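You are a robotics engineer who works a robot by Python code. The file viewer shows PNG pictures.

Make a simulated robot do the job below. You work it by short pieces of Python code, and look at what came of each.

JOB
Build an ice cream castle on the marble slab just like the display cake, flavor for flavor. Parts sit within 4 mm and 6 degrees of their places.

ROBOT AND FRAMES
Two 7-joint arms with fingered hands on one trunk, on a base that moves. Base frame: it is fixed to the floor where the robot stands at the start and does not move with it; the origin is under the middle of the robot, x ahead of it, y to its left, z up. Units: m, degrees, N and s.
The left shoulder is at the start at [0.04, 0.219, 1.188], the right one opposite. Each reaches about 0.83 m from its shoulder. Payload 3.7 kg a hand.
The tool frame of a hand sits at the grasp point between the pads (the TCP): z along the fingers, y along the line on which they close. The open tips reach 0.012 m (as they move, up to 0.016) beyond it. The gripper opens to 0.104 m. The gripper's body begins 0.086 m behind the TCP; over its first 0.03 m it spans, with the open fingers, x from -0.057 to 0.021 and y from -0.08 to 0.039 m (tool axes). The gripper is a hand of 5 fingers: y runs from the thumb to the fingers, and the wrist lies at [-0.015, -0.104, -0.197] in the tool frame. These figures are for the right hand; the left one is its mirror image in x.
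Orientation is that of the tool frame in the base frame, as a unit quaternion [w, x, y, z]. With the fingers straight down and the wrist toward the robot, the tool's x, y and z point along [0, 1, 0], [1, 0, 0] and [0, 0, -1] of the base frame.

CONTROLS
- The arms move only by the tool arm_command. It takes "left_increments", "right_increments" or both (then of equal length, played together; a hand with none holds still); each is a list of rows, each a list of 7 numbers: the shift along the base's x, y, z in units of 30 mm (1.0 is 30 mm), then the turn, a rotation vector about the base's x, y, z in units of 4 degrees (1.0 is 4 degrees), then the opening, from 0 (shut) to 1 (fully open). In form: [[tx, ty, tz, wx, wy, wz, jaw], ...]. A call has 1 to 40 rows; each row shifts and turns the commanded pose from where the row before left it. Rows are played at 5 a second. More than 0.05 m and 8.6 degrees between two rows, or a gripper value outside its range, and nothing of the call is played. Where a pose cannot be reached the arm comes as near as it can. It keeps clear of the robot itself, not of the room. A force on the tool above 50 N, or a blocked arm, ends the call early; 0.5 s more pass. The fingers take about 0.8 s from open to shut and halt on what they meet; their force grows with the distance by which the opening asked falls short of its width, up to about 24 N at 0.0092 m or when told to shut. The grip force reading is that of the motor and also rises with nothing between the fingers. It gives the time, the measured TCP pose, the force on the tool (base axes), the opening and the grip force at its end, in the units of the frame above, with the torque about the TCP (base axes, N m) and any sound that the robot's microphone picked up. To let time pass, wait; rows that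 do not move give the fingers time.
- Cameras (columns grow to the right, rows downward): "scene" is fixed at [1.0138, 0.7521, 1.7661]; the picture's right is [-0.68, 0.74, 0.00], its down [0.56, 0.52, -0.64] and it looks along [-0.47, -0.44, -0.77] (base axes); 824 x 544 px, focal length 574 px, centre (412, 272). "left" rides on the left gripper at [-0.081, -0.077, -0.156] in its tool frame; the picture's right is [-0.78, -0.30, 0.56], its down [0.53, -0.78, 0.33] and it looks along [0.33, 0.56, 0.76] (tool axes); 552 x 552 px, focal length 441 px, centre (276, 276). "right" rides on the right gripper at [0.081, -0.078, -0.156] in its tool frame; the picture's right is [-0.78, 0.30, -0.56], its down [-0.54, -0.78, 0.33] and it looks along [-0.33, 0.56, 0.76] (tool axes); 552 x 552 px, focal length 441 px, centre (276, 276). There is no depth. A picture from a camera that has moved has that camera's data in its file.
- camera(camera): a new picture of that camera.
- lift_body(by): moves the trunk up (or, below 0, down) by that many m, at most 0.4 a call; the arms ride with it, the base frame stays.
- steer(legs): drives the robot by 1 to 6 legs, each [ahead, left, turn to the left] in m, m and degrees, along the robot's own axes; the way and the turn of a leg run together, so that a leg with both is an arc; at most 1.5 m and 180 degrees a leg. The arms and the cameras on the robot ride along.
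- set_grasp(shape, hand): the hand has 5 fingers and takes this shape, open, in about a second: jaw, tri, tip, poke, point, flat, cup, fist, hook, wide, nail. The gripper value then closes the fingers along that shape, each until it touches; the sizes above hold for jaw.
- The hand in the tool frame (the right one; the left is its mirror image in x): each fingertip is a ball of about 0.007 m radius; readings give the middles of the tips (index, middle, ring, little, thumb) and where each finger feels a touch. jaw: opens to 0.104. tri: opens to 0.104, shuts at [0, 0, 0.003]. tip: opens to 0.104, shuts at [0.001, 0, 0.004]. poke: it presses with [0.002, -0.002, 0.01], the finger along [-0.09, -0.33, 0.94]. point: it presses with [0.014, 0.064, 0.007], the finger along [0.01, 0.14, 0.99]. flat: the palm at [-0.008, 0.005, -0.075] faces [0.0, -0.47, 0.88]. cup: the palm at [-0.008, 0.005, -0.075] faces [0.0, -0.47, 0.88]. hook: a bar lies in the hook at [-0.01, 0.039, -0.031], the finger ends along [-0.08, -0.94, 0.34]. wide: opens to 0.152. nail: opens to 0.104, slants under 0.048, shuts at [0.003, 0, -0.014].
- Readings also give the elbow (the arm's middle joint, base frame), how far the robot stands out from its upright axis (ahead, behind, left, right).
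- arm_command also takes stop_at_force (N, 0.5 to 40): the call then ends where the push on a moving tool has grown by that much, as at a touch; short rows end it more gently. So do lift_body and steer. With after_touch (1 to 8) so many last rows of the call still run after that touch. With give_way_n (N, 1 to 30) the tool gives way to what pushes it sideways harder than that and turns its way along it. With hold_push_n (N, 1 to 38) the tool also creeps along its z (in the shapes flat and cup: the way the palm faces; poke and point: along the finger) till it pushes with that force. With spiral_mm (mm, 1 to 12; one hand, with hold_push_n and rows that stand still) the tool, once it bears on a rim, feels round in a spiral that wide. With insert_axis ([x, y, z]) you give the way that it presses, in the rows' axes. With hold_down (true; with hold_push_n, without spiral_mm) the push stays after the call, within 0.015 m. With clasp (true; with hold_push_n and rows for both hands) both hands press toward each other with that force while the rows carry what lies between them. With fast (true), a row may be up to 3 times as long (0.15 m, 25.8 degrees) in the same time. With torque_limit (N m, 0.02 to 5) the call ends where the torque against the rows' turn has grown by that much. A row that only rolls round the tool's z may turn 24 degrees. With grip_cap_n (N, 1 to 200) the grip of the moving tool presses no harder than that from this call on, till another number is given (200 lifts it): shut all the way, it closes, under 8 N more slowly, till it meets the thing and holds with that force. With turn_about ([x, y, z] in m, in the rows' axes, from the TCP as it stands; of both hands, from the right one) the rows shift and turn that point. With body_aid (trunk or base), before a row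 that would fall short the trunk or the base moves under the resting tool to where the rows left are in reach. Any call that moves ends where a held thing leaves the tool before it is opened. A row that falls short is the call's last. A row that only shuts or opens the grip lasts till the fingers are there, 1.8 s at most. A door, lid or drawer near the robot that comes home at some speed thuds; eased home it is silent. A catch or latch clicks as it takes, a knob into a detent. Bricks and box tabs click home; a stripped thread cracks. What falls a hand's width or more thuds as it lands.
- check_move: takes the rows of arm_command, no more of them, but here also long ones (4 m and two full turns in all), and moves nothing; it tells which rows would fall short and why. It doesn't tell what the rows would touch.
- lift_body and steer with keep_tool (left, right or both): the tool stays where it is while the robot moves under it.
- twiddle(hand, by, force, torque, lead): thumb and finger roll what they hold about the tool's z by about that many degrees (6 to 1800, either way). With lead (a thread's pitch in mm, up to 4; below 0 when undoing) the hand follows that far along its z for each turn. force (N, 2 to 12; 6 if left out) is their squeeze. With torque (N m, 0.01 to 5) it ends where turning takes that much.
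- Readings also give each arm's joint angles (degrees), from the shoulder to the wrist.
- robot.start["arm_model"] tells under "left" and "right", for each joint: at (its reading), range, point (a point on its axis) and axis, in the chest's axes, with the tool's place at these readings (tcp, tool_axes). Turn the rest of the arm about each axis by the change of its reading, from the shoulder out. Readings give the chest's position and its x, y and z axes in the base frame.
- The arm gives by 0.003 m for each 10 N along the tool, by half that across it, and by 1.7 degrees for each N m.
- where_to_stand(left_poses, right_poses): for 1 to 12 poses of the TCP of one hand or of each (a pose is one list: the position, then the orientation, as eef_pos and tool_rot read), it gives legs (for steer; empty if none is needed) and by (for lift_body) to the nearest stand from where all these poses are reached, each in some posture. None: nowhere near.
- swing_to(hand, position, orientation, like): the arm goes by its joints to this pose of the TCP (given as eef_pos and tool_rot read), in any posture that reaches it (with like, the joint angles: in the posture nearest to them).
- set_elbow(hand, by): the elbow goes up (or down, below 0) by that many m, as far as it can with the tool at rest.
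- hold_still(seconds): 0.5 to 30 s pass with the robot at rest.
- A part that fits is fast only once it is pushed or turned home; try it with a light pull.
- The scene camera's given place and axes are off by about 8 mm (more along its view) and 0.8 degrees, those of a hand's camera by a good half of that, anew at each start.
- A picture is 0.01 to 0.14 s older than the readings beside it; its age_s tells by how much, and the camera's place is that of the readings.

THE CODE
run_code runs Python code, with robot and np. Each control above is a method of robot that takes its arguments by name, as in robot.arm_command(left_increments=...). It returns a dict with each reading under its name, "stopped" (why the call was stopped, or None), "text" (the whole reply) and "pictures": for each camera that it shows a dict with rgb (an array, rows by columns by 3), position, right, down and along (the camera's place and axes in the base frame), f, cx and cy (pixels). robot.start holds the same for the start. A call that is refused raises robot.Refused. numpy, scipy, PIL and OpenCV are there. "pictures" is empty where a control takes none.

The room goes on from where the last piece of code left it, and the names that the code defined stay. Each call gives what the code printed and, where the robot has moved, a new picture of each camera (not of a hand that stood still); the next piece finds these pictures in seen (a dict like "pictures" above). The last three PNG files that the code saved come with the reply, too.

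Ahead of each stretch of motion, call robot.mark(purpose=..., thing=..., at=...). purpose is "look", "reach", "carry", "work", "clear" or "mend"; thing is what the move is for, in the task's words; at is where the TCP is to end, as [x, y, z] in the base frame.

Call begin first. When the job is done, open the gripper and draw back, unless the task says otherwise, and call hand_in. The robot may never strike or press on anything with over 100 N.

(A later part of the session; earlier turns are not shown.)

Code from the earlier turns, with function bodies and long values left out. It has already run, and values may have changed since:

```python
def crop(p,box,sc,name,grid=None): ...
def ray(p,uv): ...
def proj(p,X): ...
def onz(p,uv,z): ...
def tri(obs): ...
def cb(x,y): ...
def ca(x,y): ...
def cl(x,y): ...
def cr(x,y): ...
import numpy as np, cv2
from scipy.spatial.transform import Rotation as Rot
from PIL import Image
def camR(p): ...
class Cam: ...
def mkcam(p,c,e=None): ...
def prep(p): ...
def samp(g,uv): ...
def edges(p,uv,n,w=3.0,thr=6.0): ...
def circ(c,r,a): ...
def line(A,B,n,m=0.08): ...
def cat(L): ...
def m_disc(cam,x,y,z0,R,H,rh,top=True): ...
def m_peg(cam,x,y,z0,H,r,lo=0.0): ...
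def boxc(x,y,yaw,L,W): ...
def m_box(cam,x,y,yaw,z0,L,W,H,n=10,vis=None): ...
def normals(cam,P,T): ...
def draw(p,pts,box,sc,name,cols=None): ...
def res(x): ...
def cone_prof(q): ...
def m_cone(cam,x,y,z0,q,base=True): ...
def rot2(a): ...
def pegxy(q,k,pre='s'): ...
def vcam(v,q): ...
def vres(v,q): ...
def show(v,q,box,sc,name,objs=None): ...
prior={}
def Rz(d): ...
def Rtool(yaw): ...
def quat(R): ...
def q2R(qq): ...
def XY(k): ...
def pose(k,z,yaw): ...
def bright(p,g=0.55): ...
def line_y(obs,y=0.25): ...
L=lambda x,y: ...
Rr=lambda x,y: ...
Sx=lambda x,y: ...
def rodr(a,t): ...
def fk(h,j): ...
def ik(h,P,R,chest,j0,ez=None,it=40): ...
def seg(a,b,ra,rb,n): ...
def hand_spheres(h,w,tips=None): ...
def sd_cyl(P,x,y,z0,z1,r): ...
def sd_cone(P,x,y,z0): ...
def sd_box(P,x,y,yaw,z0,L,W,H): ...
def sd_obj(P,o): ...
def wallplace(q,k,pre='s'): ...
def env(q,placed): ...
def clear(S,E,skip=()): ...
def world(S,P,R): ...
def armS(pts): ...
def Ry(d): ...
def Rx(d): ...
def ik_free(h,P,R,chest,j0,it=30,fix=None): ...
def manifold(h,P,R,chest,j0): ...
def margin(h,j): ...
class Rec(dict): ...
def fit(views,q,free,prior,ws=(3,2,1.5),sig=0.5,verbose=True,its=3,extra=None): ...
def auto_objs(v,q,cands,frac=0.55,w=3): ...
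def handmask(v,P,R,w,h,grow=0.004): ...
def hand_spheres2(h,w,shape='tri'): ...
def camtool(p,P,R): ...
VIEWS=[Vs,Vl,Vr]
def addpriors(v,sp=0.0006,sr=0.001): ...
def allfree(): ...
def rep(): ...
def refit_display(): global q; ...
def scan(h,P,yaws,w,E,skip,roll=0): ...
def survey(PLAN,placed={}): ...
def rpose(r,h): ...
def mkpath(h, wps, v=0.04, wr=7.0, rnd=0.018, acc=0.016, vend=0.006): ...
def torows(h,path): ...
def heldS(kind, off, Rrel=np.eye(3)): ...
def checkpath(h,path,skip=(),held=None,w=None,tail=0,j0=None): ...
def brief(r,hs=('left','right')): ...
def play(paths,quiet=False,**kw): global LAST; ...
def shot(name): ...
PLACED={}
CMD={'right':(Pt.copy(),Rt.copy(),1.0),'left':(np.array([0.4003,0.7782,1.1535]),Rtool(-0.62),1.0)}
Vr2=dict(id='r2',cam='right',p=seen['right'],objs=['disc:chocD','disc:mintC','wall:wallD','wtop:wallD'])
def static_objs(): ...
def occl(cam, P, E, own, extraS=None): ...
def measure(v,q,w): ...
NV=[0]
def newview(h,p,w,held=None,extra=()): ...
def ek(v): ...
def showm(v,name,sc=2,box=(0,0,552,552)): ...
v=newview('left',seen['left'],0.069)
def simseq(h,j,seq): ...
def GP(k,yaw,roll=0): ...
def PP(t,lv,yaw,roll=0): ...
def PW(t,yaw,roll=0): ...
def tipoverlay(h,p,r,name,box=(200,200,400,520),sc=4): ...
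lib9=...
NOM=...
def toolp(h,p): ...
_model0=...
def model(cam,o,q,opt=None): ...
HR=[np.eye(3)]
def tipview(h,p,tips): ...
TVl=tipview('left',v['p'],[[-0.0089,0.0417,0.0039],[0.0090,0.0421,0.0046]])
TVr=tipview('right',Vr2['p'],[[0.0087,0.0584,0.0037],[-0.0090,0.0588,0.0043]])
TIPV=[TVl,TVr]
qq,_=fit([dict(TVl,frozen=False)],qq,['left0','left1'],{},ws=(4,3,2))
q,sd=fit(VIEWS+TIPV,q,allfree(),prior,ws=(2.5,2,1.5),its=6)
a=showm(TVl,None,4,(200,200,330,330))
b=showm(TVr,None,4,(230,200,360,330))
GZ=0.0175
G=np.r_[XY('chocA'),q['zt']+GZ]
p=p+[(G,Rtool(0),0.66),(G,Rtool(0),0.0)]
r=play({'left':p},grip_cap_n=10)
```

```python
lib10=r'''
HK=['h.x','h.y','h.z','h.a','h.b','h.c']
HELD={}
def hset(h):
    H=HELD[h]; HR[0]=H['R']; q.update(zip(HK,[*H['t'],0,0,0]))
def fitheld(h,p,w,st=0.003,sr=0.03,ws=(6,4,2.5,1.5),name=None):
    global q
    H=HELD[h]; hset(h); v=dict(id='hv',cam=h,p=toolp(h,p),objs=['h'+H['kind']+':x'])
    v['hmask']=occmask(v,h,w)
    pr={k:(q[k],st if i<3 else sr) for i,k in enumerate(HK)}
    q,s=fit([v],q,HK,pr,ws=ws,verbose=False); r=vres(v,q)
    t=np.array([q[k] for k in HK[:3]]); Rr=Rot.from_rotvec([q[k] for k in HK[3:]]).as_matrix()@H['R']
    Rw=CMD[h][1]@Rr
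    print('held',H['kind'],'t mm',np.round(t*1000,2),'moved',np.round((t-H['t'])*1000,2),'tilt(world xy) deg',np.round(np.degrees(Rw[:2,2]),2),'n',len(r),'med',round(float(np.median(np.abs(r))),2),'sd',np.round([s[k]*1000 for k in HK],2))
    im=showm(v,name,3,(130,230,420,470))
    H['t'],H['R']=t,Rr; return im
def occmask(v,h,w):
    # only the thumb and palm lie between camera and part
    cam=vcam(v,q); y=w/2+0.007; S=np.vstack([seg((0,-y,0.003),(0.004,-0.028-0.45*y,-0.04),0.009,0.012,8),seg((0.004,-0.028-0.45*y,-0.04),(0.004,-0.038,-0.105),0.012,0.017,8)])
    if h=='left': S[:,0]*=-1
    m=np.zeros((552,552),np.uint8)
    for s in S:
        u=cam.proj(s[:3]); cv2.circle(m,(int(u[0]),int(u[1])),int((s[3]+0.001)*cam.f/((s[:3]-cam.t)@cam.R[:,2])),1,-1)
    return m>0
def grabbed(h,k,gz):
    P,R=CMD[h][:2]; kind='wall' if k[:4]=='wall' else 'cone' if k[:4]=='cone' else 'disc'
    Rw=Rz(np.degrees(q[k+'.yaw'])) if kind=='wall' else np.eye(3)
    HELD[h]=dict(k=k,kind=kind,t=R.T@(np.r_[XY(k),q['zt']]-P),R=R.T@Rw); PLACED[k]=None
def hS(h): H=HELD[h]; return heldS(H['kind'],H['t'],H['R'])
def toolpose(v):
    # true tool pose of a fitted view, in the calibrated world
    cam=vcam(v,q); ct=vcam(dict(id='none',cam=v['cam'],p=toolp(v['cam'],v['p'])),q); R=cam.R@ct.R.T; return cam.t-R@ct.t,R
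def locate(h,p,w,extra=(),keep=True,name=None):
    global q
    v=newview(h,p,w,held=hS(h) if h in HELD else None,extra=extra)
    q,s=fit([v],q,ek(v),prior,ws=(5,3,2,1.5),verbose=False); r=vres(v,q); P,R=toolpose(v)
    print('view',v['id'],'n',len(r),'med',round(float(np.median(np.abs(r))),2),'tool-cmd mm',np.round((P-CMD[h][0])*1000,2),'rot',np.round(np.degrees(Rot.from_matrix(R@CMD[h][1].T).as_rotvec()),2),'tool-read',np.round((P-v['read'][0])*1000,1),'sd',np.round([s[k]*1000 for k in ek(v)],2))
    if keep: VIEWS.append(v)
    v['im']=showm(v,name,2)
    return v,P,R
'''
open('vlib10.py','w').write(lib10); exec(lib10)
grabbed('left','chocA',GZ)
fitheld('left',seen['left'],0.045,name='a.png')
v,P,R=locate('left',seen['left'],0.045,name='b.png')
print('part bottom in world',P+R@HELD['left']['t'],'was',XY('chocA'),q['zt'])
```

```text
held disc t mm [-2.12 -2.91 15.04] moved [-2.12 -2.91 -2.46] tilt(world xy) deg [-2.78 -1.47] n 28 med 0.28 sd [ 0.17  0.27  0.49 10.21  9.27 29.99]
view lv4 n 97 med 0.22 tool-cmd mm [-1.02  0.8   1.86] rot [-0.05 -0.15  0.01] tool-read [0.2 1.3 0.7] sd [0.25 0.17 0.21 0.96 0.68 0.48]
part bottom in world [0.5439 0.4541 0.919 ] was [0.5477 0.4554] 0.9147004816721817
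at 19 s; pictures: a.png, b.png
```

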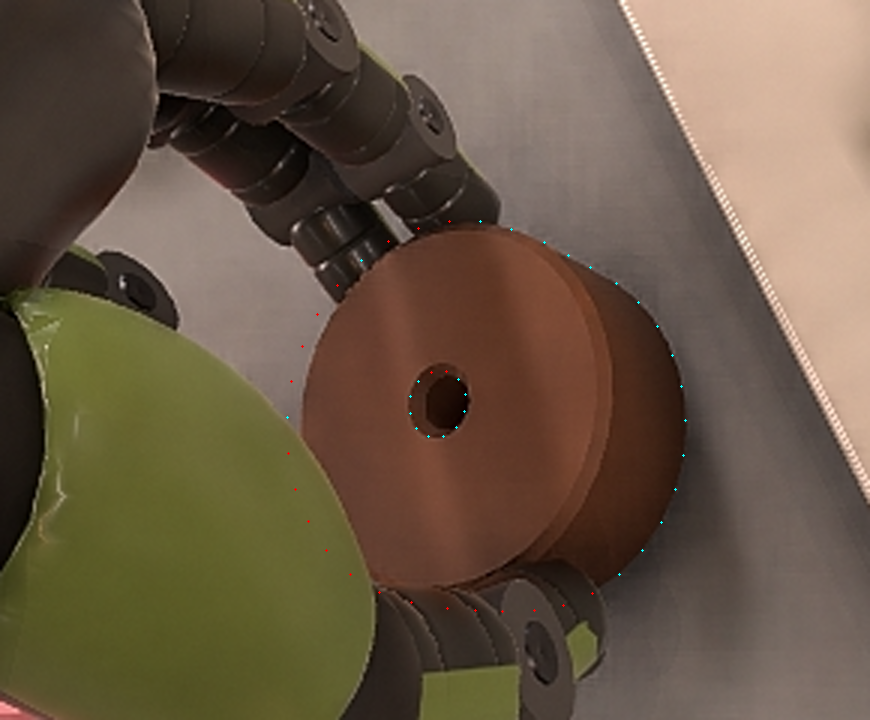

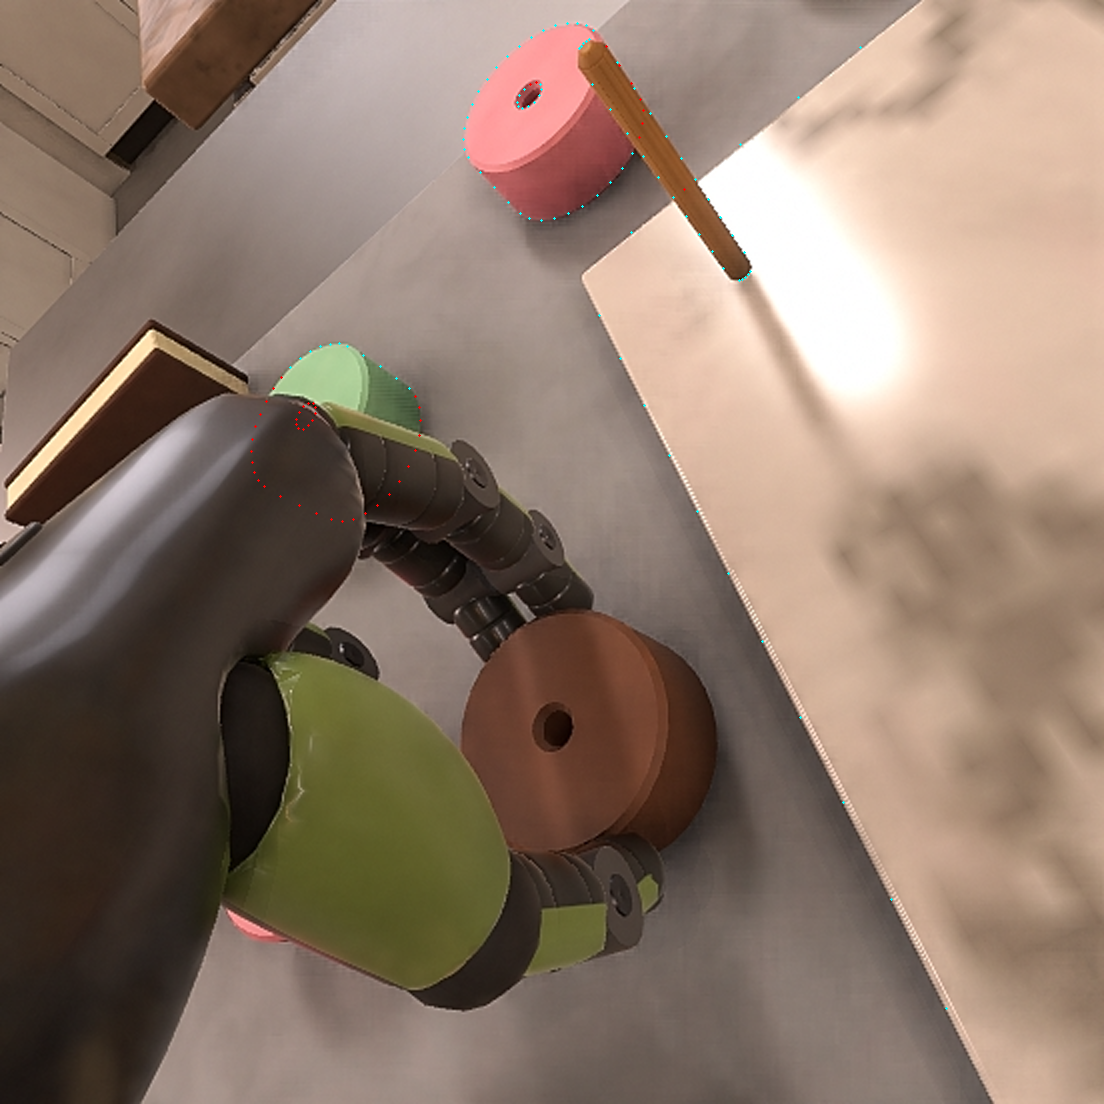

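```python
pg=seen['left']
a=crop(bright(pg,0.6),(220,295,370,440),6,'a.png',10)
b=crop(VIEWS[6]['p'] if False else [x for x in VIEWS if x['id']=='lv1'][0]['p'],(395,0,505,85),8,'b.png',10)
c=crop(pg,(225,5,330,115),8,'c.png',10)
```

```text
at 19 s; pictures: a.png, b.png, c.png
```

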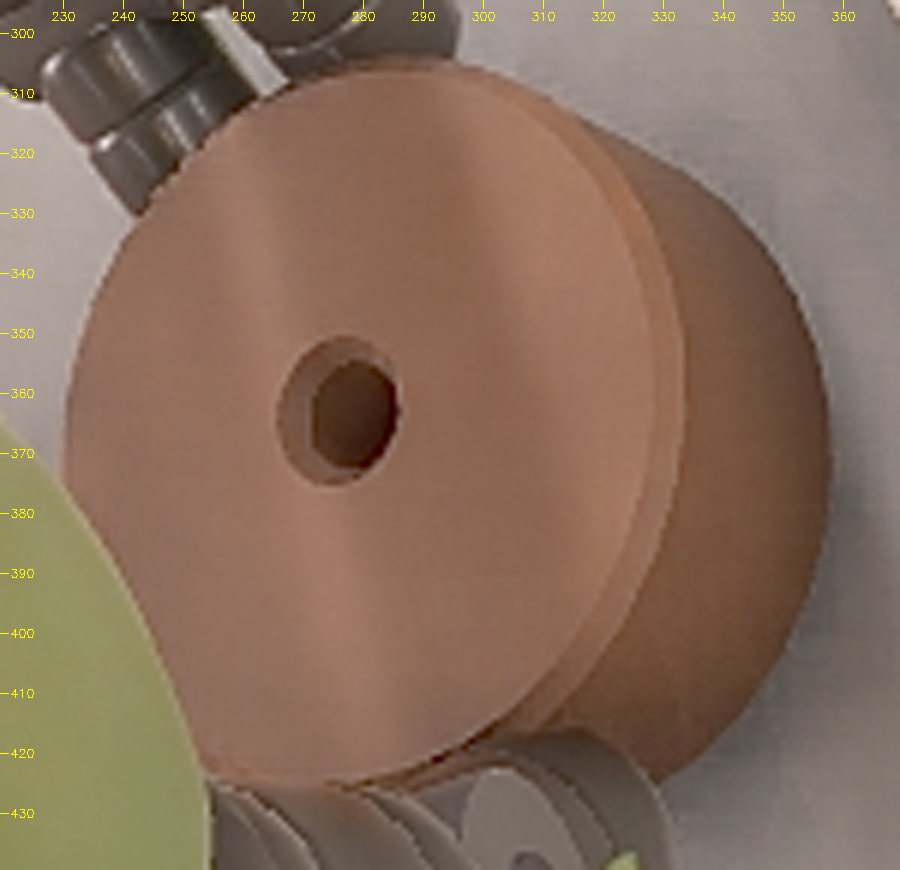

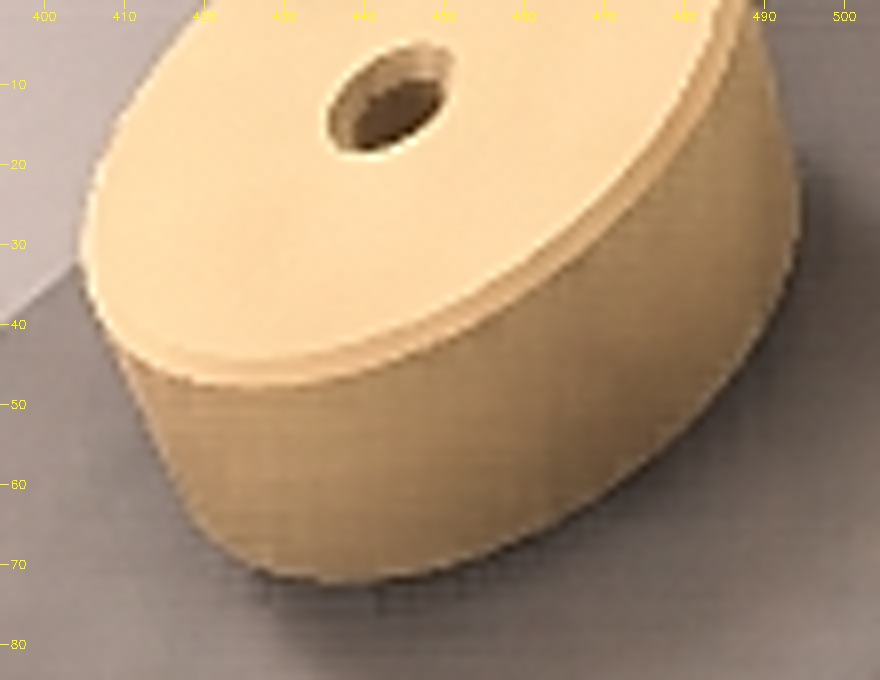

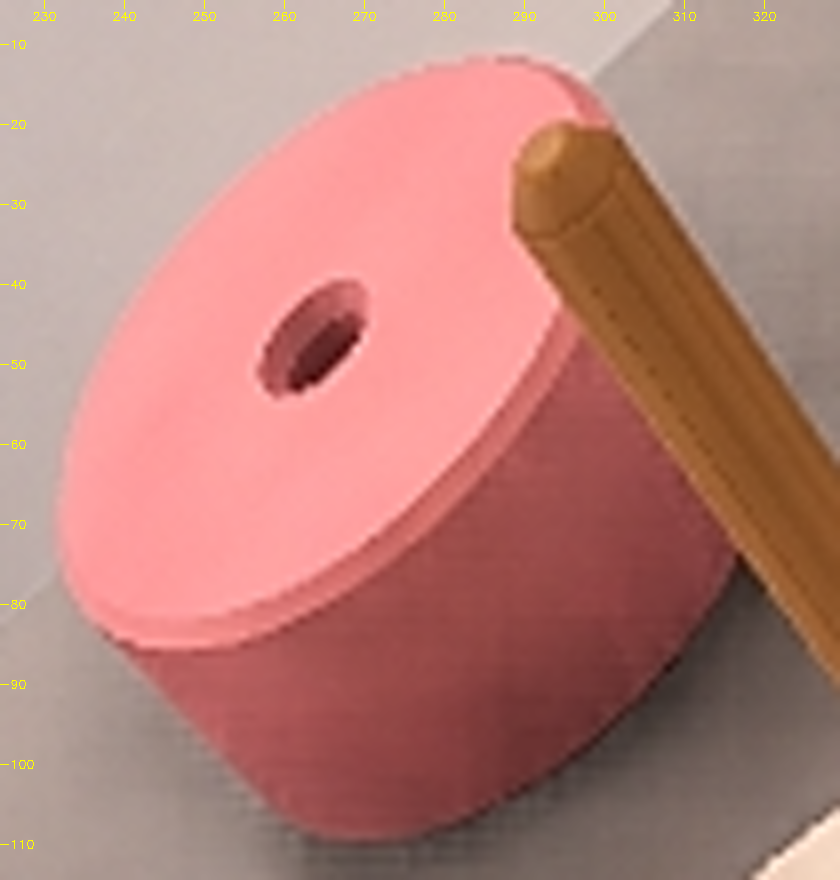

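```python
lib11=r'''
DC=dict(c=0.0015,ri=0.0037,ch=0.0014)
def m_disc(cam,x,y,z0,R,H,rh,top=True,c=None,hole=True):
    c=DC['c'] if c is None else c
    v=cam.t[:2]-[x,y]; a0=np.arctan2(v[1],v[0]); d=np.linalg.norm(v); b=np.arccos(min(0.95,R/d)); dz=cam.t[2]-z0
    scale=cam.f/np.hypot(d,dz-H)*0.001; near=scale>1.45; L=[]
    def ring(a,up):
        zz=H if up else 0; vis=(d*np.cos(a)-R)+(1 if up else -1)*(dz-zz)>0
        outer=vis if up else ~vis
        r=np.where(outer,R,R-c); z=z0+(np.where(outer,H-c,H) if up else np.where(outer,c,0))
        return np.c_[x+r*np.cos(a0+a),y+r*np.sin(a0+a),z],np.c_[-np.sin(a0+a),np.cos(a0+a),0*a]
    n=2 if near else 1
    if top:
        L.append(ring(np.linspace(b+0.1,2*np.pi-b-0.1,18*n),True))
        if near:
            if hole:
                L.append(circ((x,y,z0+H),rh,a0+np.linspace(0,2*np.pi,16,endpoint=False)))
                L.append(circ((x,y,z0+H-DC['ch']),DC['ri'],a0+np.pi+np.linspace(-1.2,1.2,6)))
            L.append(circ((x,y,z0+H-c),R,a0+np.linspace(-b+0.3,b-0.3,14)))
    L.append(ring(np.linspace(-b+0.1,b-0.1,14*n),False))
    for s in(-1,1):
        qq=np.array([x+R*np.cos(a0+s*b),y+R*np.sin(a0+s*b)]); L.append(line((*qq,z0),(*qq,z0+H),3*n,0.2))
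    return cat(L)
def m_peg(cam,x,y,z0,H,r,lo=0.0):
    v=cam.t[:2]-[x,y]; a0=np.arctan2(v[1],v[0]); b=np.arccos(r/np.linalg.norm(v)); L=[]
    for s in(-1,1):
        qq=np.array([x+r*np.cos(a0+s*b),y+r*np.sin(a0+s*b)]); L.append(line((*qq,z0+lo),(*qq,z0+H-0.004),10 if H-lo>0.03 else 5,0.06))
    L.append(circ((x,y,z0+H),0.0014,a0+np.pi+np.linspace(-0.6,0.6,4)))
    if lo==0: L.append(circ((x,y,z0),r,a0+np.linspace(-0.6,0.6,5)))
    return cat(L)
'''
open('vlib11.py','w').write(lib11); exec(lib11)
VIEWS=[x for x in VIEWS if x['id']!='lv4']
q.update(H=0.026,rh=0.0049,zt=q['zt']-0.0007)
q,sd=fit(VIEWS+TIPV,q,allfree(),prior,ws=(2.5,2,1.5),its=4); rep()
refit_display()
del PLACED['chocA']; grabbed('left','chocA',GZ)
fitheld('left',pg,0.045,ws=(4,2.5,1.5),name='a.png')
v,P,R=locate('left',pg,0.045)
print('part bottom in world',P+R@HELD['left']['t'],'was',XY('chocA'),q['zt'])
```

```text
fit n 2969 med px 0.146
scene [-3.9387  5.7983 -8.7661 -6.3019  4.7949 -3.0019] [1.3 1.5 1.1 0.9 1.1 0.9]
left [-0.51   -1.2227  0.2847  4.8657 -1.4471  6.1679] [0.4 0.4 1.2 1.1 1.1 1.1]
right [-0.5893 -0.0838 -2.1733 -8.4948  7.7111  5.8246] [0.4 0.4 1.1 1.3 1.2 1. ]
{'zt': 0.9137, 'H': 0.0259, 'R': 0.0259, 'rh': 0.0051, 'zs': 0.9311, 'pH': 0.0684, 'pHC': 0.1202, 'pr': 0.0028, 'sx': 0.5473, 'sy': 0.2999, 'syaw': -0.0181, 'sa': 0.0749, 'sL': 0.2192, 'wL': 0.0938, 'wW': 0.0225, 'wH': 0.0428, 'wc': 0.0126, 'cH': 0.0718, 'cr0': 0.0237, 'cr1': 0.0238, 'cr2': 0.0202, 'cr3': 0.0148, 'cr4': 0.0079, 'cr5': 0.0014} sd [np.float64(0.8), np.float64(0.5), np.float64(1.2)]
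fit n 1214 med px 0.229
{'dx': 0.5635, 'dy': 0.0405, 'dyaw': -0.015, 'da': 0.0751, 'zd': 0.9219}
held disc t mm [-1.39 -1.89 16.48] moved [-1.26 -1.79 -1.98] tilt(world xy) deg [-0.22  1.23] n 34 med 0.35 sd [ 0.45  0.75  0.91 12.96  6.06 30.  ]
view lv5 n 160 med 0.18 tool-cmd mm [-1.3   0.51  1.92] rot [-0.08 -0.1   0.03] tool-read [-0.1  1.   0.7] sd [0.22 0.15 0.2  0.8  0.64 0.41]
part bottom in world [0.5446 0.4545 0.9176] was [0.5476 0.4553] 0.9137329335346629
at 19 s; pictures: a.png
```

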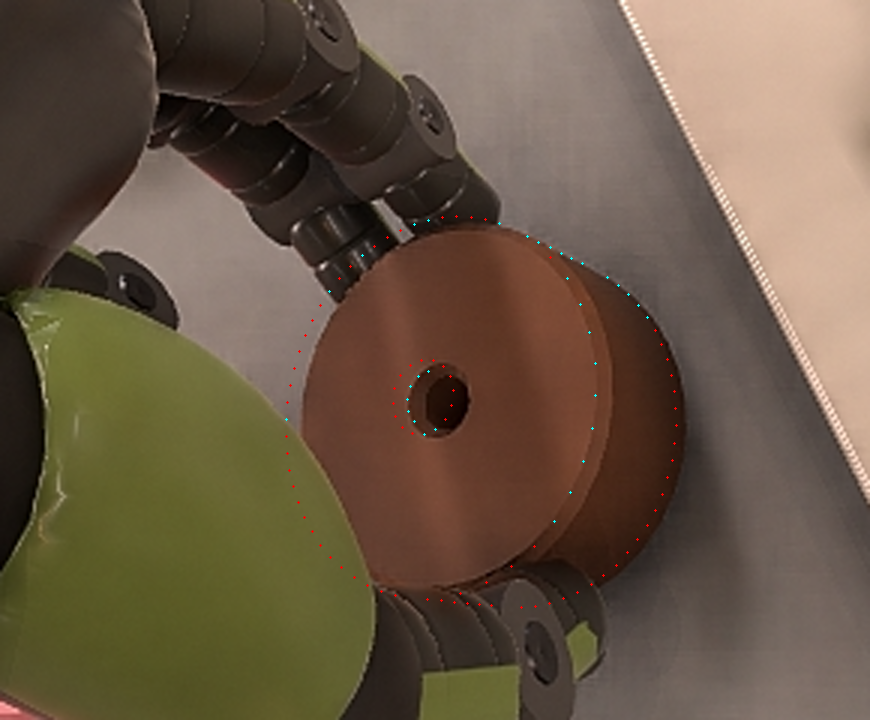

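```python
lib12=r'''
def edgescore(p,uv,n,mask=None,cap=30):
    g=prep(p); G=np.linalg.norm(samp(g,uv+0.7*n)-samp(g,uv-0.7*n),axis=-1); s=np.minimum(G,cap)**0.7
    if mask is not None: s=s*~mask
    return s.sum(-1)
def coarse(v,rng=12):
    global q
    cam=vcam(v,q); t0=np.array([q[k] for k in HK[:3]]); d=t0-cam.t; dist=d@cam.R[:,2]; d/=np.linalg.norm(d); best=(-1,)
    sh=np.array([(a,b) for a in np.arange(-rng,rng+.1,1.0) for b in np.arange(-rng,rng+.1,1.0)])
    for dd in(-0.004,-0.002,0,0.002,0.004):
        qq=dict(q); qq.update(zip(HK[:3],t0+d*dd)); uv,n=normals(cam,*model(cam,v['objs'][0],qq))
        m=v['hmask'][np.clip(uv[:,1].astype(int),0,551),np.clip(uv[:,0].astype(int),0,551)]
        s=edgescore(v['p'],uv[None]+sh[:,None,:],n[None],m[None]); i=s.argmax()
        if s[i]>best[0]: best=(s[i],t0+d*dd+cam.R[:,:2]@sh[i]*dist/cam.f)
    q.update(zip(HK[:3],best[1]))
def fitheld(h,p,w,st=0.003,sr=0.02,ws=(2.5,1.5,1.5),name=None,rng=12):
    global q
    H=HELD[h]; hset(h); v=dict(id='hv',cam=h,p=toolp(h,p),objs=['h'+H['kind']+':x'])
    v['hmask']=occmask(v,h,w)
    pr={k:(q[k],st if i<3 else sr) for i,k in enumerate(HK)}
    coarse(v,rng)
    q,s=fit([v],q,HK,pr,ws=ws,verbose=False); r=vres(v,q)
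    t=np.array([q[k] for k in HK[:3]]); Rr=Rot.from_rotvec([q[k] for k in HK[3:]]).as_matrix()@H['R']
    Rw=CMD[h][1]@Rr
    print('held',H['kind'],'t mm',np.round(t*1000,2),'moved',np.round((t-H['t'])*1000,2),'tilt(world xy) deg',np.round(np.degrees(Rw[:2,2]),2),'n',len(r),'med',round(float(np.median(np.abs(r))),2),'sd',np.round([s[k]*1000 for k in HK],2))
    im=showm(v,name,3,(130,230,420,470) if H['kind']!='wall' else (90,200,460,500))
    H['t'],H['R']=t,Rr; return im
'''
open('vlib12.py','w').write(lib12); exec(lib12)
del PLACED['chocA']; grabbed('left','chocA',GZ)
fitheld('left',pg,0.045,name='a.png')
print('part bottom in world',P+R@HELD['left']['t'],'was',XY('chocA'),q['zt'])
```

```text
held disc t mm [-0.83 -1.54 20.57] moved [-0.7  -1.44  2.1 ] tilt(world xy) deg [-0.37 -0.08] n 83 med 0.14 sd [ 0.12  0.17  0.24  4.67  3.69 20.  ]
part bottom in world [0.5449 0.455  0.9135] was [0.5476 0.4553] 0.9137329335346629
at 19 s; pictures: a.png
```

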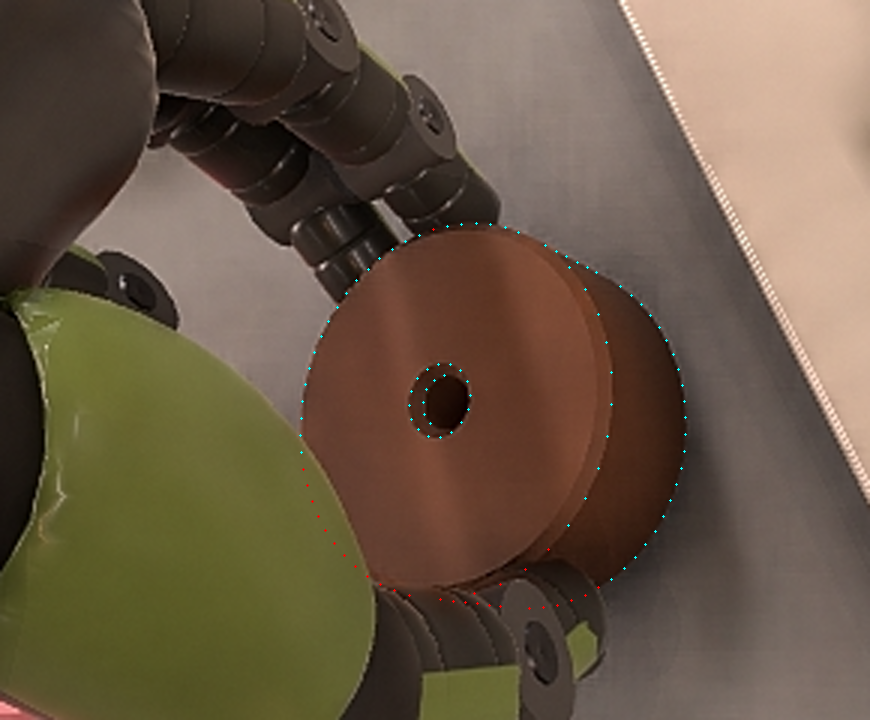

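```python
lib13=r'''
def goal(h,xy,zb,yaw_hand=None,roll=0,partyaw=None):
    # tool pose that puts the held part upright with its bottom centre at (xy, zb)
    H=HELD[h]
    if partyaw is not None: R=Rz(partyaw)@H['R'].T
    else:
        R=Rtool(yaw_hand)@Ry(roll); a=(R@H['R'])[:,2]; R=Rot.from_rotvec(np.cross(a,[0,0,1])).as_matrix()@R
    return np.r_[xy,zb]-R@H['t'],R
def pegtop(t): return q['zs']+(q['pHC'] if t=='C' else q['pH'])
def align(h,t,w,partyaw=None,xy=None,names=('a.png','b.png'),extra=()):
    p=shot(h); fitheld(h,p,w,name=names[0],rng=6); v,P,R=locate(h,p,w,name=names[1],extra=extra); H=HELD[h]
    b=P+R@H['t']; Rw=R@H['R']; xy=XY(t) if xy is None else xy
    print('bottom',b,'off mm',np.round((b[:2]-xy)*1000,2),'tilt',np.round(np.degrees(Rw[:2,2]),2),'yaw',round(float(np.degrees(np.arctan2(Rw[1,0],Rw[0,0]))),2))
    return b,Rw,P,R,v
'''
open('vlib13.py','w').write(lib13); exec(lib13)
h='left'; P1,R1=goal(h,XY('NL'),pegtop('NL')+0.009,0)
Pc=CMD[h][0]
p=mkpath(h,[(np.r_[Pc[:2]+[-0.003,-0.003],P1[2]+0.012],R1,0),(P1+[0.004,0.004,0.012],R1,0),(P1,R1,0)])
checkpath(h,p,held=hS(h),w=0.046,skip=())
robot.mark(purpose='carry',thing='chocolate scoop to the near-left stick',at=[*map(float,P1[:2]),float(q['zs']+0.02)])
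r=play({h:p})
b,Rw,P,R,v=align(h,'NL',0.045)
```

```text
check left 9 rows; mm: {'hand': (29, 'pegNL', 8), 'arm': (125, 'pegNL', 0), 'held': (11, 'pegNL', 8), 'other': (297, 'right', 8)} jmargin 14 elbow [0.35 0.68 1.18]
left t 21.1 pos [0.4734 0.3759 1.03  ] err mm [-2.  -1.1  1. ] rot err [0.1 0.3 0.2] F [0.3, -0.8, 0.4] open 0.0443 grip 10.1 elb [0.35 0.68 1.18] j [88, 40, -78, 130, 59, -97, 85]
  | left_touch: [[-0.0082, 0.0244, 0.0036], [0.007, 0.024, 0.0046], -, -, [-0.0011, -0.0254, 0.0028]]
  | left joints allow a turn about the tool's z of: [240.0, -120.0]
held disc t mm [-0.79 -1.54 20.71] moved [ 0.04 -0.    0.14] tilt(world xy) deg [-0.14 -0.31] n 79 med 0.14 sd [ 0.11  0.17  0.24  4.79  3.77 20.  ]
view lv6 n 235 med 0.16 tool-cmd mm [-2.26 -0.5   1.04] rot [0.08 0.21 0.21] tool-read [-0.3  0.6  0.1] sd [0.13 0.16 0.17 0.56 0.51 0.3 ]
bottom [0.4714 0.3757 1.0094] off mm [-2.34 -0.44] tilt [ 0.06 -0.39] yaw 0.21
at 21 s; pictures: scene, left, a.png, b.png
```

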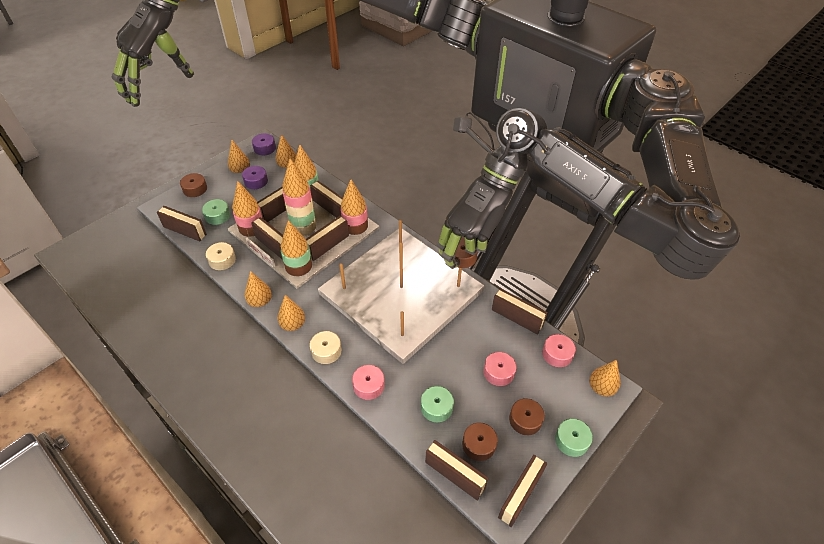

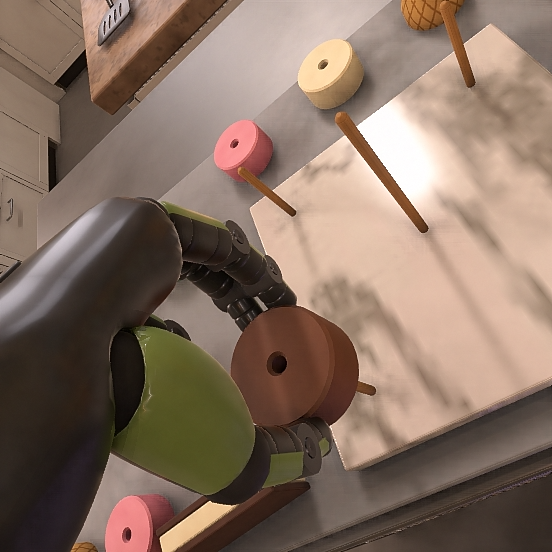

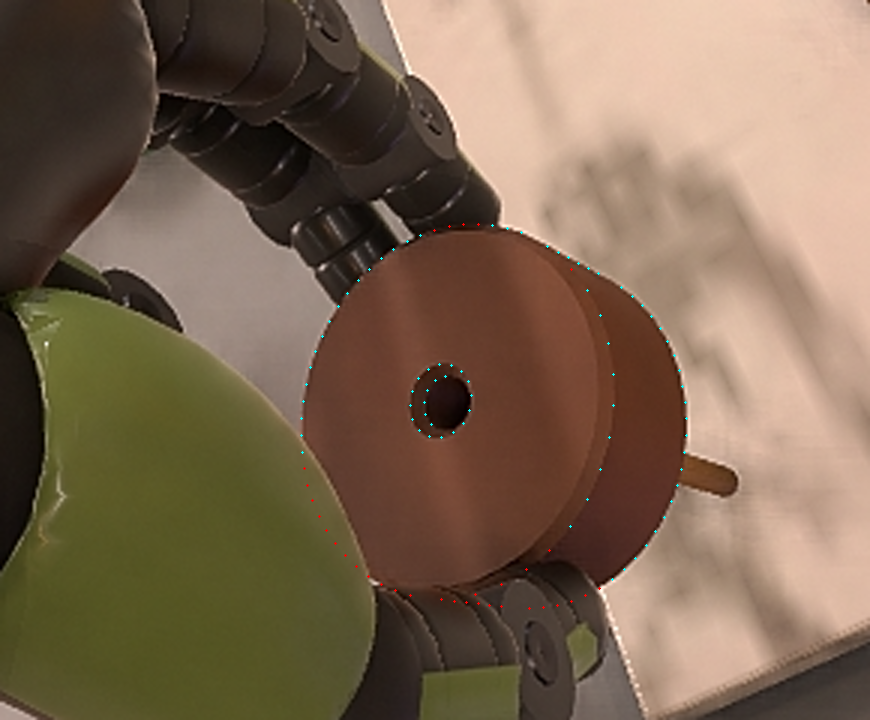

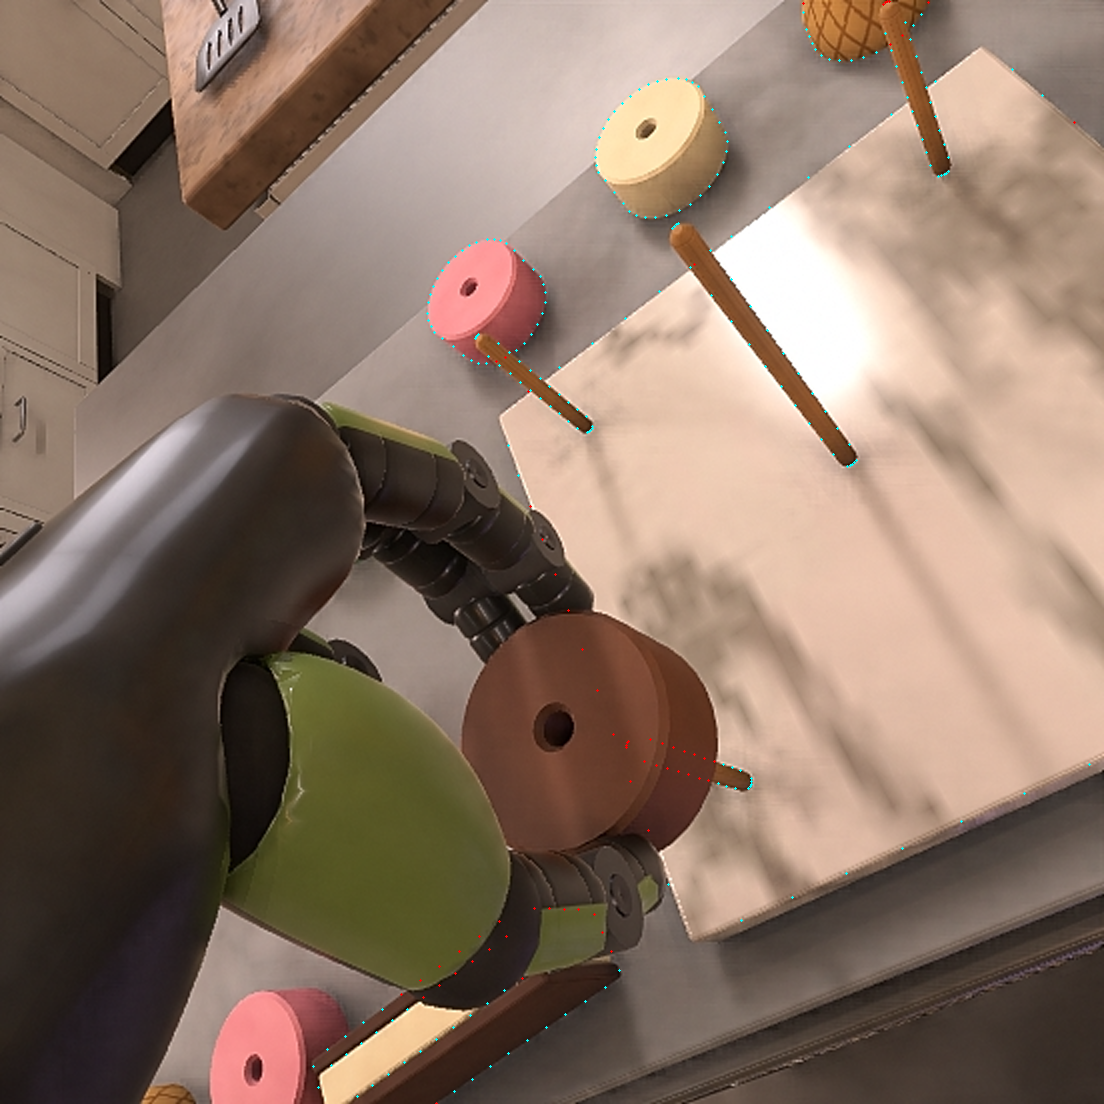

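```python
v2,P2,R2=locate(h,seen[h],0.045,keep=False)
lib14=r'''
def lower(h,b,Rw,xy,zend,ztop,partyaw=None,F=5.0,step=0.005,tiltfix=True):
    # b, Rw: measured bottom centre and axes of the held part; straight guarded way down
    Pc,Rc,g=CMD[h]; H=HELD[h]
    dR=Rot.from_rotvec(np.cross(Rw[:,2],[0,0,1])).as_matrix() if tiltfix else np.eye(3)
    if partyaw is not None: dR=Rz(partyaw)@Rw.T
    R1=dR@Rc; d=np.r_[xy-b[:2],0]+(Rc-R1)@H['t']; path=[]; z=b[2]
    z1=min(z,max(ztop+0.004,z-0.005)); path.append((Pc+d*0.7+[0,0,(z1-z)*0.5],R1,g)); path.append((Pc+d+[0,0,z1-z],R1,g))
    n=max(1,int(np.ceil((z1-zend-0.004)/step))); zs=list(np.linspace(z1,zend+0.004,n+1)[1:])+[zend+0.0015,zend]
    path+=[(Pc+d+[0,0,zz-z],R1,g) for zz in zs]
    return play({h:path},stop_at_force=F)
'''
open('vlib14.py','w').write(lib14); exec(lib14)
b=P2+R2@HELD[h]['t']; Rw=R2@HELD[h]['R']
r=lower(h,b,Rw,XY('NL'),q['zs']-0.0006,pegtop('NL'))
b,Rw,P,R,v=align(h,'NL',0.045)
```

```text
view lv7 n 236 med 0.16 tool-cmd mm [-2.27 -0.49  1.04] rot [0.08 0.2  0.21] tool-read [-0.3  0.6  0.1] sd [0.13 0.16 0.17 0.56 0.51 0.3 ]
left t 25.1 pos [0.477  0.3772 0.9519] err mm [-0.7 -0.4  1.7] rot err [0.2 0.1 0.2] F [-0.3, -0.4, 0.7] open 0.0439 grip 9.3 elb [0.34 0.69 1.14] j [78, 42, -86, 130, 44, -91, 87]
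  | left_touch: [[-0.0087, 0.0237, 0.0034], [0.007, 0.0244, 0.0044], -, -, [-0.0006, -0.0256, 0.0032]]
  | left joints allow a turn about the tool's z of: [240.0, -90.0]
held disc t mm [-1.22 -1.76 20.5 ] moved [-0.43 -0.22 -0.21] tilt(world xy) deg [0.11 0.22] n 75 med 0.12 sd [ 0.12  0.17  0.25  4.65  3.59 20.  ]
view lv8 n 127 med 0.21 tool-cmd mm [-1.58  0.23  1.72] rot [ 0.2  -0.01  0.2 ] tool-read [-0.9  0.6 -0. ] sd [0.14 0.13 0.3  0.55 0.87 0.48]
bottom [0.4743 0.3765 0.9314] off mm [0.54 0.33] tilt [0.1  0.02] yaw 0.2
at 25 s; pictures: scene, left, a.png, b.png
```

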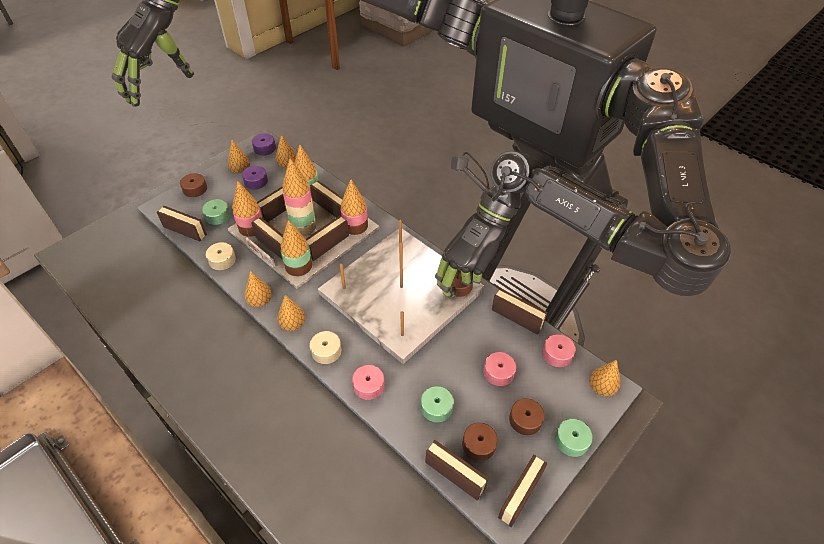

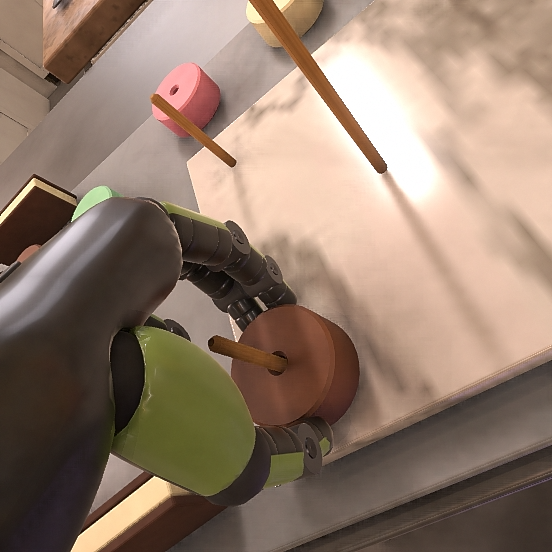

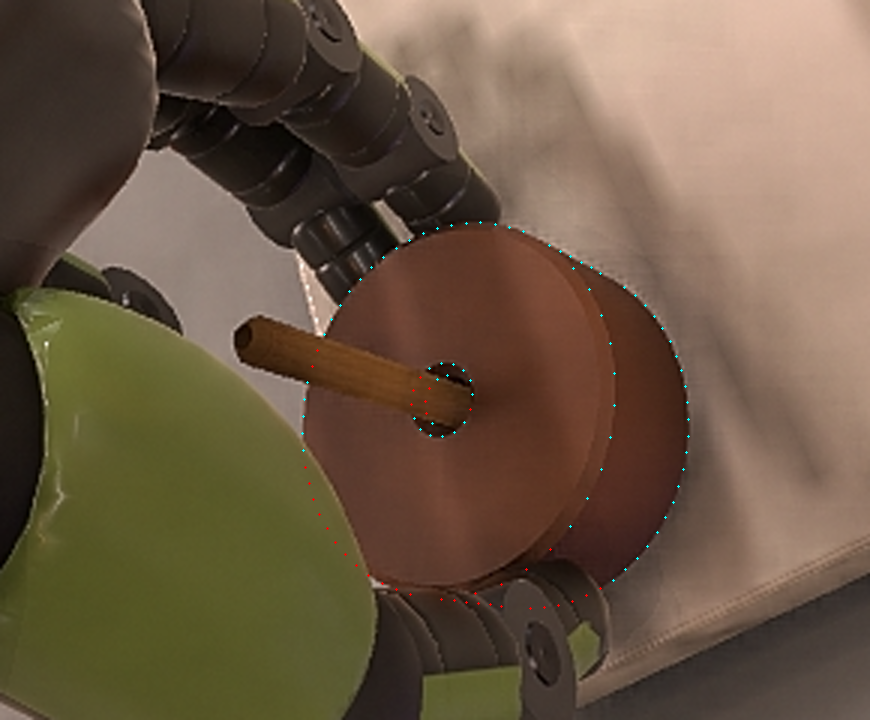

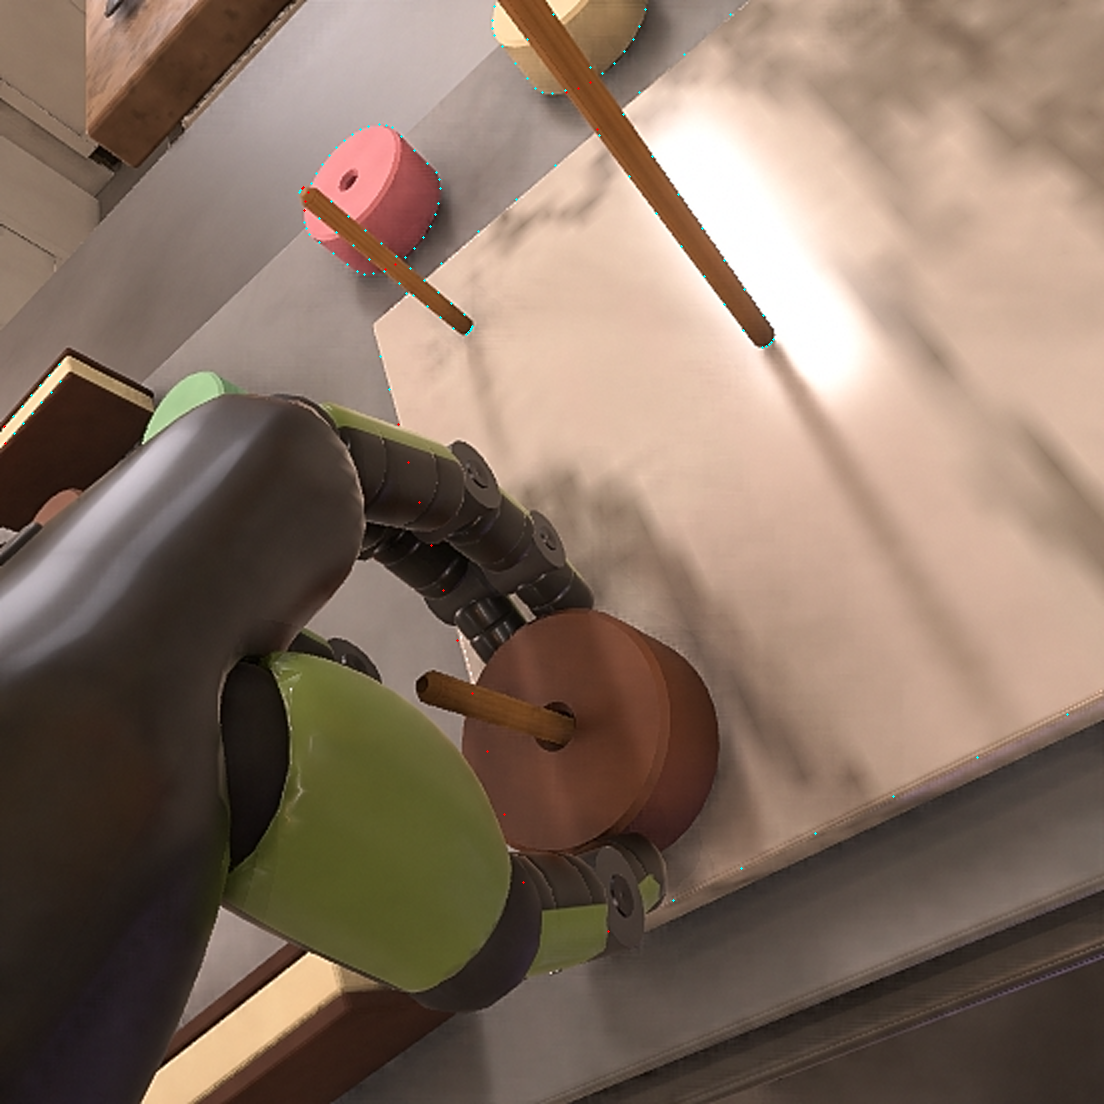

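```python
lib15=r'''
def release(h,t,lv,g=0.62):
    k=HELD[h]['k']; P,R,_=CMD[h]
    robot.mark(purpose='clear',thing=NAME(k),at=[*map(float,P)])
    r=play({h:[(P,R,g)]},quiet=True); PLACED[k]=(t,lv); del HELD[h]; print('released',k,r[h+'_opening'],r[h+'_force'],'t',r['time_s']); return r
def NAME(k): return {'choc':'chocolate scoop','pink':'strawberry scoop','mint':'mint scoop','vanA':'vanilla scoop','vanB':'vanilla scoop','wall':'ice cream sandwich wall','cone':'waffle cone'}[k[:4]]
def Rmix(Ra,Rb,s): return Rot.from_rotvec(Rot.from_matrix(Rb@Ra.T).as_rotvec()*s).as_matrix()@Ra
def arc(h,P1,R1,g1,zup,zdown,via=(),zmid=None,g0=None):
    P0,R0_,gc=CMD[h]; g0=gc if g0 is None else g0
    pts=[np.r_[P0[:2],max(zup,P0[2])]]+[np.array(v,float) for v in via]+[np.r_[P1[:2],max(zdown,P1[2])]]
    if zmid is not None and not via: pts.insert(1,np.r_[(P0[:2]+P1[:2])/2,zmid])
    s=np.r_[0,np.cumsum([np.linalg.norm(b-a) for a,b in zip(pts[:-1],pts[1:])])]; s/=s[-1]
    W=[(p,Rmix(R0_,R1,x),g0+(g1-g0)*x) for p,x in zip(pts,s)]
    if zup<=P0[2]: W=W[1:]
    if zdown>P1[2]: W.append((P1,R1,g1))
    return mkpath(h,W)
def plan_pick(h,k,yaw,roll=0,gz=None,g=0.66,zup=None,zdown=None,via=(),zmid=None,off=(0,0)):
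    gz=GZ if gz is None else gz; R=Rtool(yaw)@Ry(roll); G=np.r_[XY(k),q['zt']+gz]+Rtool(yaw)@np.r_[off,0]; P=G-BIAS[h]
    p=arc(h,P,R,g,zup,G[2]+0.075 if zdown is None else zdown,via,zmid)
    E=env(q,PLACED); c=checkpath(h,p,skip=(k,))
    own=min(clear(world(hand_spheres2(h,gg*0.103),Pp+BIAS[h],Rr),{k:E[k]})[0] for Pp,Rr,gg in p); print('own part clr',round(own*1000,1))
    return dict(h=h,k=k,p=p,G=G,c=c,own=own)
def okc(c,hand=0.004,held=0.004,jm=2):
    b,mm=c; return b['hand'][0]>hand and b['arm'][0]>0.02 and b['held'][0]>held and b['other'][0]>0.04 and mm>jm
def do_pick(pl,cap=10,w=0.045):
    h,k,p=pl['h'],pl['k'],pl['p']; robot.mark(purpose='reach',thing=NAME(k),at=[*map(float,pl['G'])])
    r=play({h:p+[(p[-1][0],p[-1][1],0.0)]},grip_cap_n=cap)
    return after_pick(h,k,w)
def after_pick(h,k,w):
    p=shot(h); grabbed(h,k,0); v,P,R=locate(h,p,w); H=HELD[h]; H['t']=R.T@(np.r_[XY(k),q['zt']]-P)
    BIAS[h]=0.5*BIAS[h]+0.5*(P-CMD[h][0])
    im=fitheld(h,p,w,name='a.png'); print('bottom world',P+R@H['t'],'was',XY(k),round(q['zt'],4)); return v
def plan_carry(h,t,yaw,roll=0,zup=None,via=(),zmid=None,gap=0.009,w=0.046,over=0.02):
    P1,R1=goal(h,XY(t),pegtop(t)+gap,yaw,roll); P1=P1-BIAS[h]
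    p=arc(h,P1,R1,0.0,zup,P1[2]+over,via,zmid); c=checkpath(h,p,held=hS(h),w=w)
    return dict(h=h,t=t,p=p,c=c)
TN={'FL':'far-left tower','FR':'far-right tower','NL':'near-left tower','NR':'near-right tower','C':'centre keep'}
def do_carry(pl,lv,w=0.045):
    h,t,p=pl['h'],pl['t'],pl['p']; H=HELD[h]; zb=q['zs']+lv*q['H']
    robot.mark(purpose='carry',thing=NAME(H['k'])+' onto the '+TN[t],at=[*map(float,np.r_[XY(t),zb]-p[-1][1]@H['t'])])
    r=play({h:p}); assert not r['stopped']
    return align(h,t,w)
def do_lower(h,t,lv,A,w=0.045,F=5.0,press=0.0008):
    b,Rw=A[:2]; zb=q['zs']+lv*q['H']
    assert np.linalg.norm(b[:2]-XY(t))<0.006 and np.linalg.norm(Rw[:2,2])<0.06, 'alignment odd'
    r=lower(h,b,Rw,XY(t),zb-press,pegtop(t),F=F)
    A=align(h,t,w); print('gap under part mm',round((A[0][2]-zb)*1000,2)); return A
'''
open('vlib15.py','w').write(lib15); exec(lib15)
VIEWS=[x for x in VIEWS if x['id']!='lv7']
q,sd=fit(VIEWS+TIPV,q,allfree(),prior,ws=(2,1.5)); rep()
BIAS={'left':np.array([-0.0014,0.0003,0.0017]),'right':np.zeros(3)}
GZ=0.0185
release('left','NL',0)
pl=plan_pick('left','chocC',15,zup=1.035,zdown=1.0)
assert okc(pl['c']) and pl['own']>0.002
v=do_pick(pl)
```

```text
fit n 3489 med px 0.148
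scene [-4.5098  6.6937 -9.6198 -6.2902  4.99   -3.3023] [1.2 1.4 1.1 0.9 1.  0.9]
left [-0.4066 -1.1648  0.2819  4.9056 -2.0821  6.3058] [0.4 0.4 1.  0.9 0.8 1. ]
right [-0.4536 -0.0703 -1.4801 -8.3374  7.4251  5.6404] [0.4 0.4 1.  1.3 1.1 1. ]
{'zt': 0.9127, 'H': 0.0259, 'R': 0.0259, 'rh': 0.0051, 'zs': 0.93, 'pH': 0.0683, 'pHC': 0.1205, 'pr': 0.0028, 'sx': 0.5478, 'sy': 0.2998, 'syaw': -0.0176, 'sa': 0.0751, 'sL': 0.2194, 'wL': 0.0939, 'wW': 0.0225, 'wH': 0.0428, 'wc': 0.0126, 'cH': 0.0718, 'cr0': 0.0238, 'cr1': 0.0239, 'cr2': 0.0202, 'cr3': 0.0148, 'cr4': 0.0079, 'cr5': 0.0014} sd [np.float64(0.7), np.float64(0.4), np.float64(1.0)]
released chocA 0.064 [-0.1, 0.5, 0.8] t 26.6
check left 14 rows; mm: {'hand': (2, 'chocA', 0), 'arm': (109, 'coneE', 13), 'other': (302, 'right', 1)} jmargin 14 elbow [0.25 0.76 1.15]
own part clr 7.6
Traceback (most recent call last):
  File "code30", line 57, in <module>
    assert okc(pl['c']) and pl['own']>0.002
           ^^^^^^^^^^^^^^^^^^^^^^^^^^^^^^^^
AssertionError
at 27 s; pictures: scene, left
```

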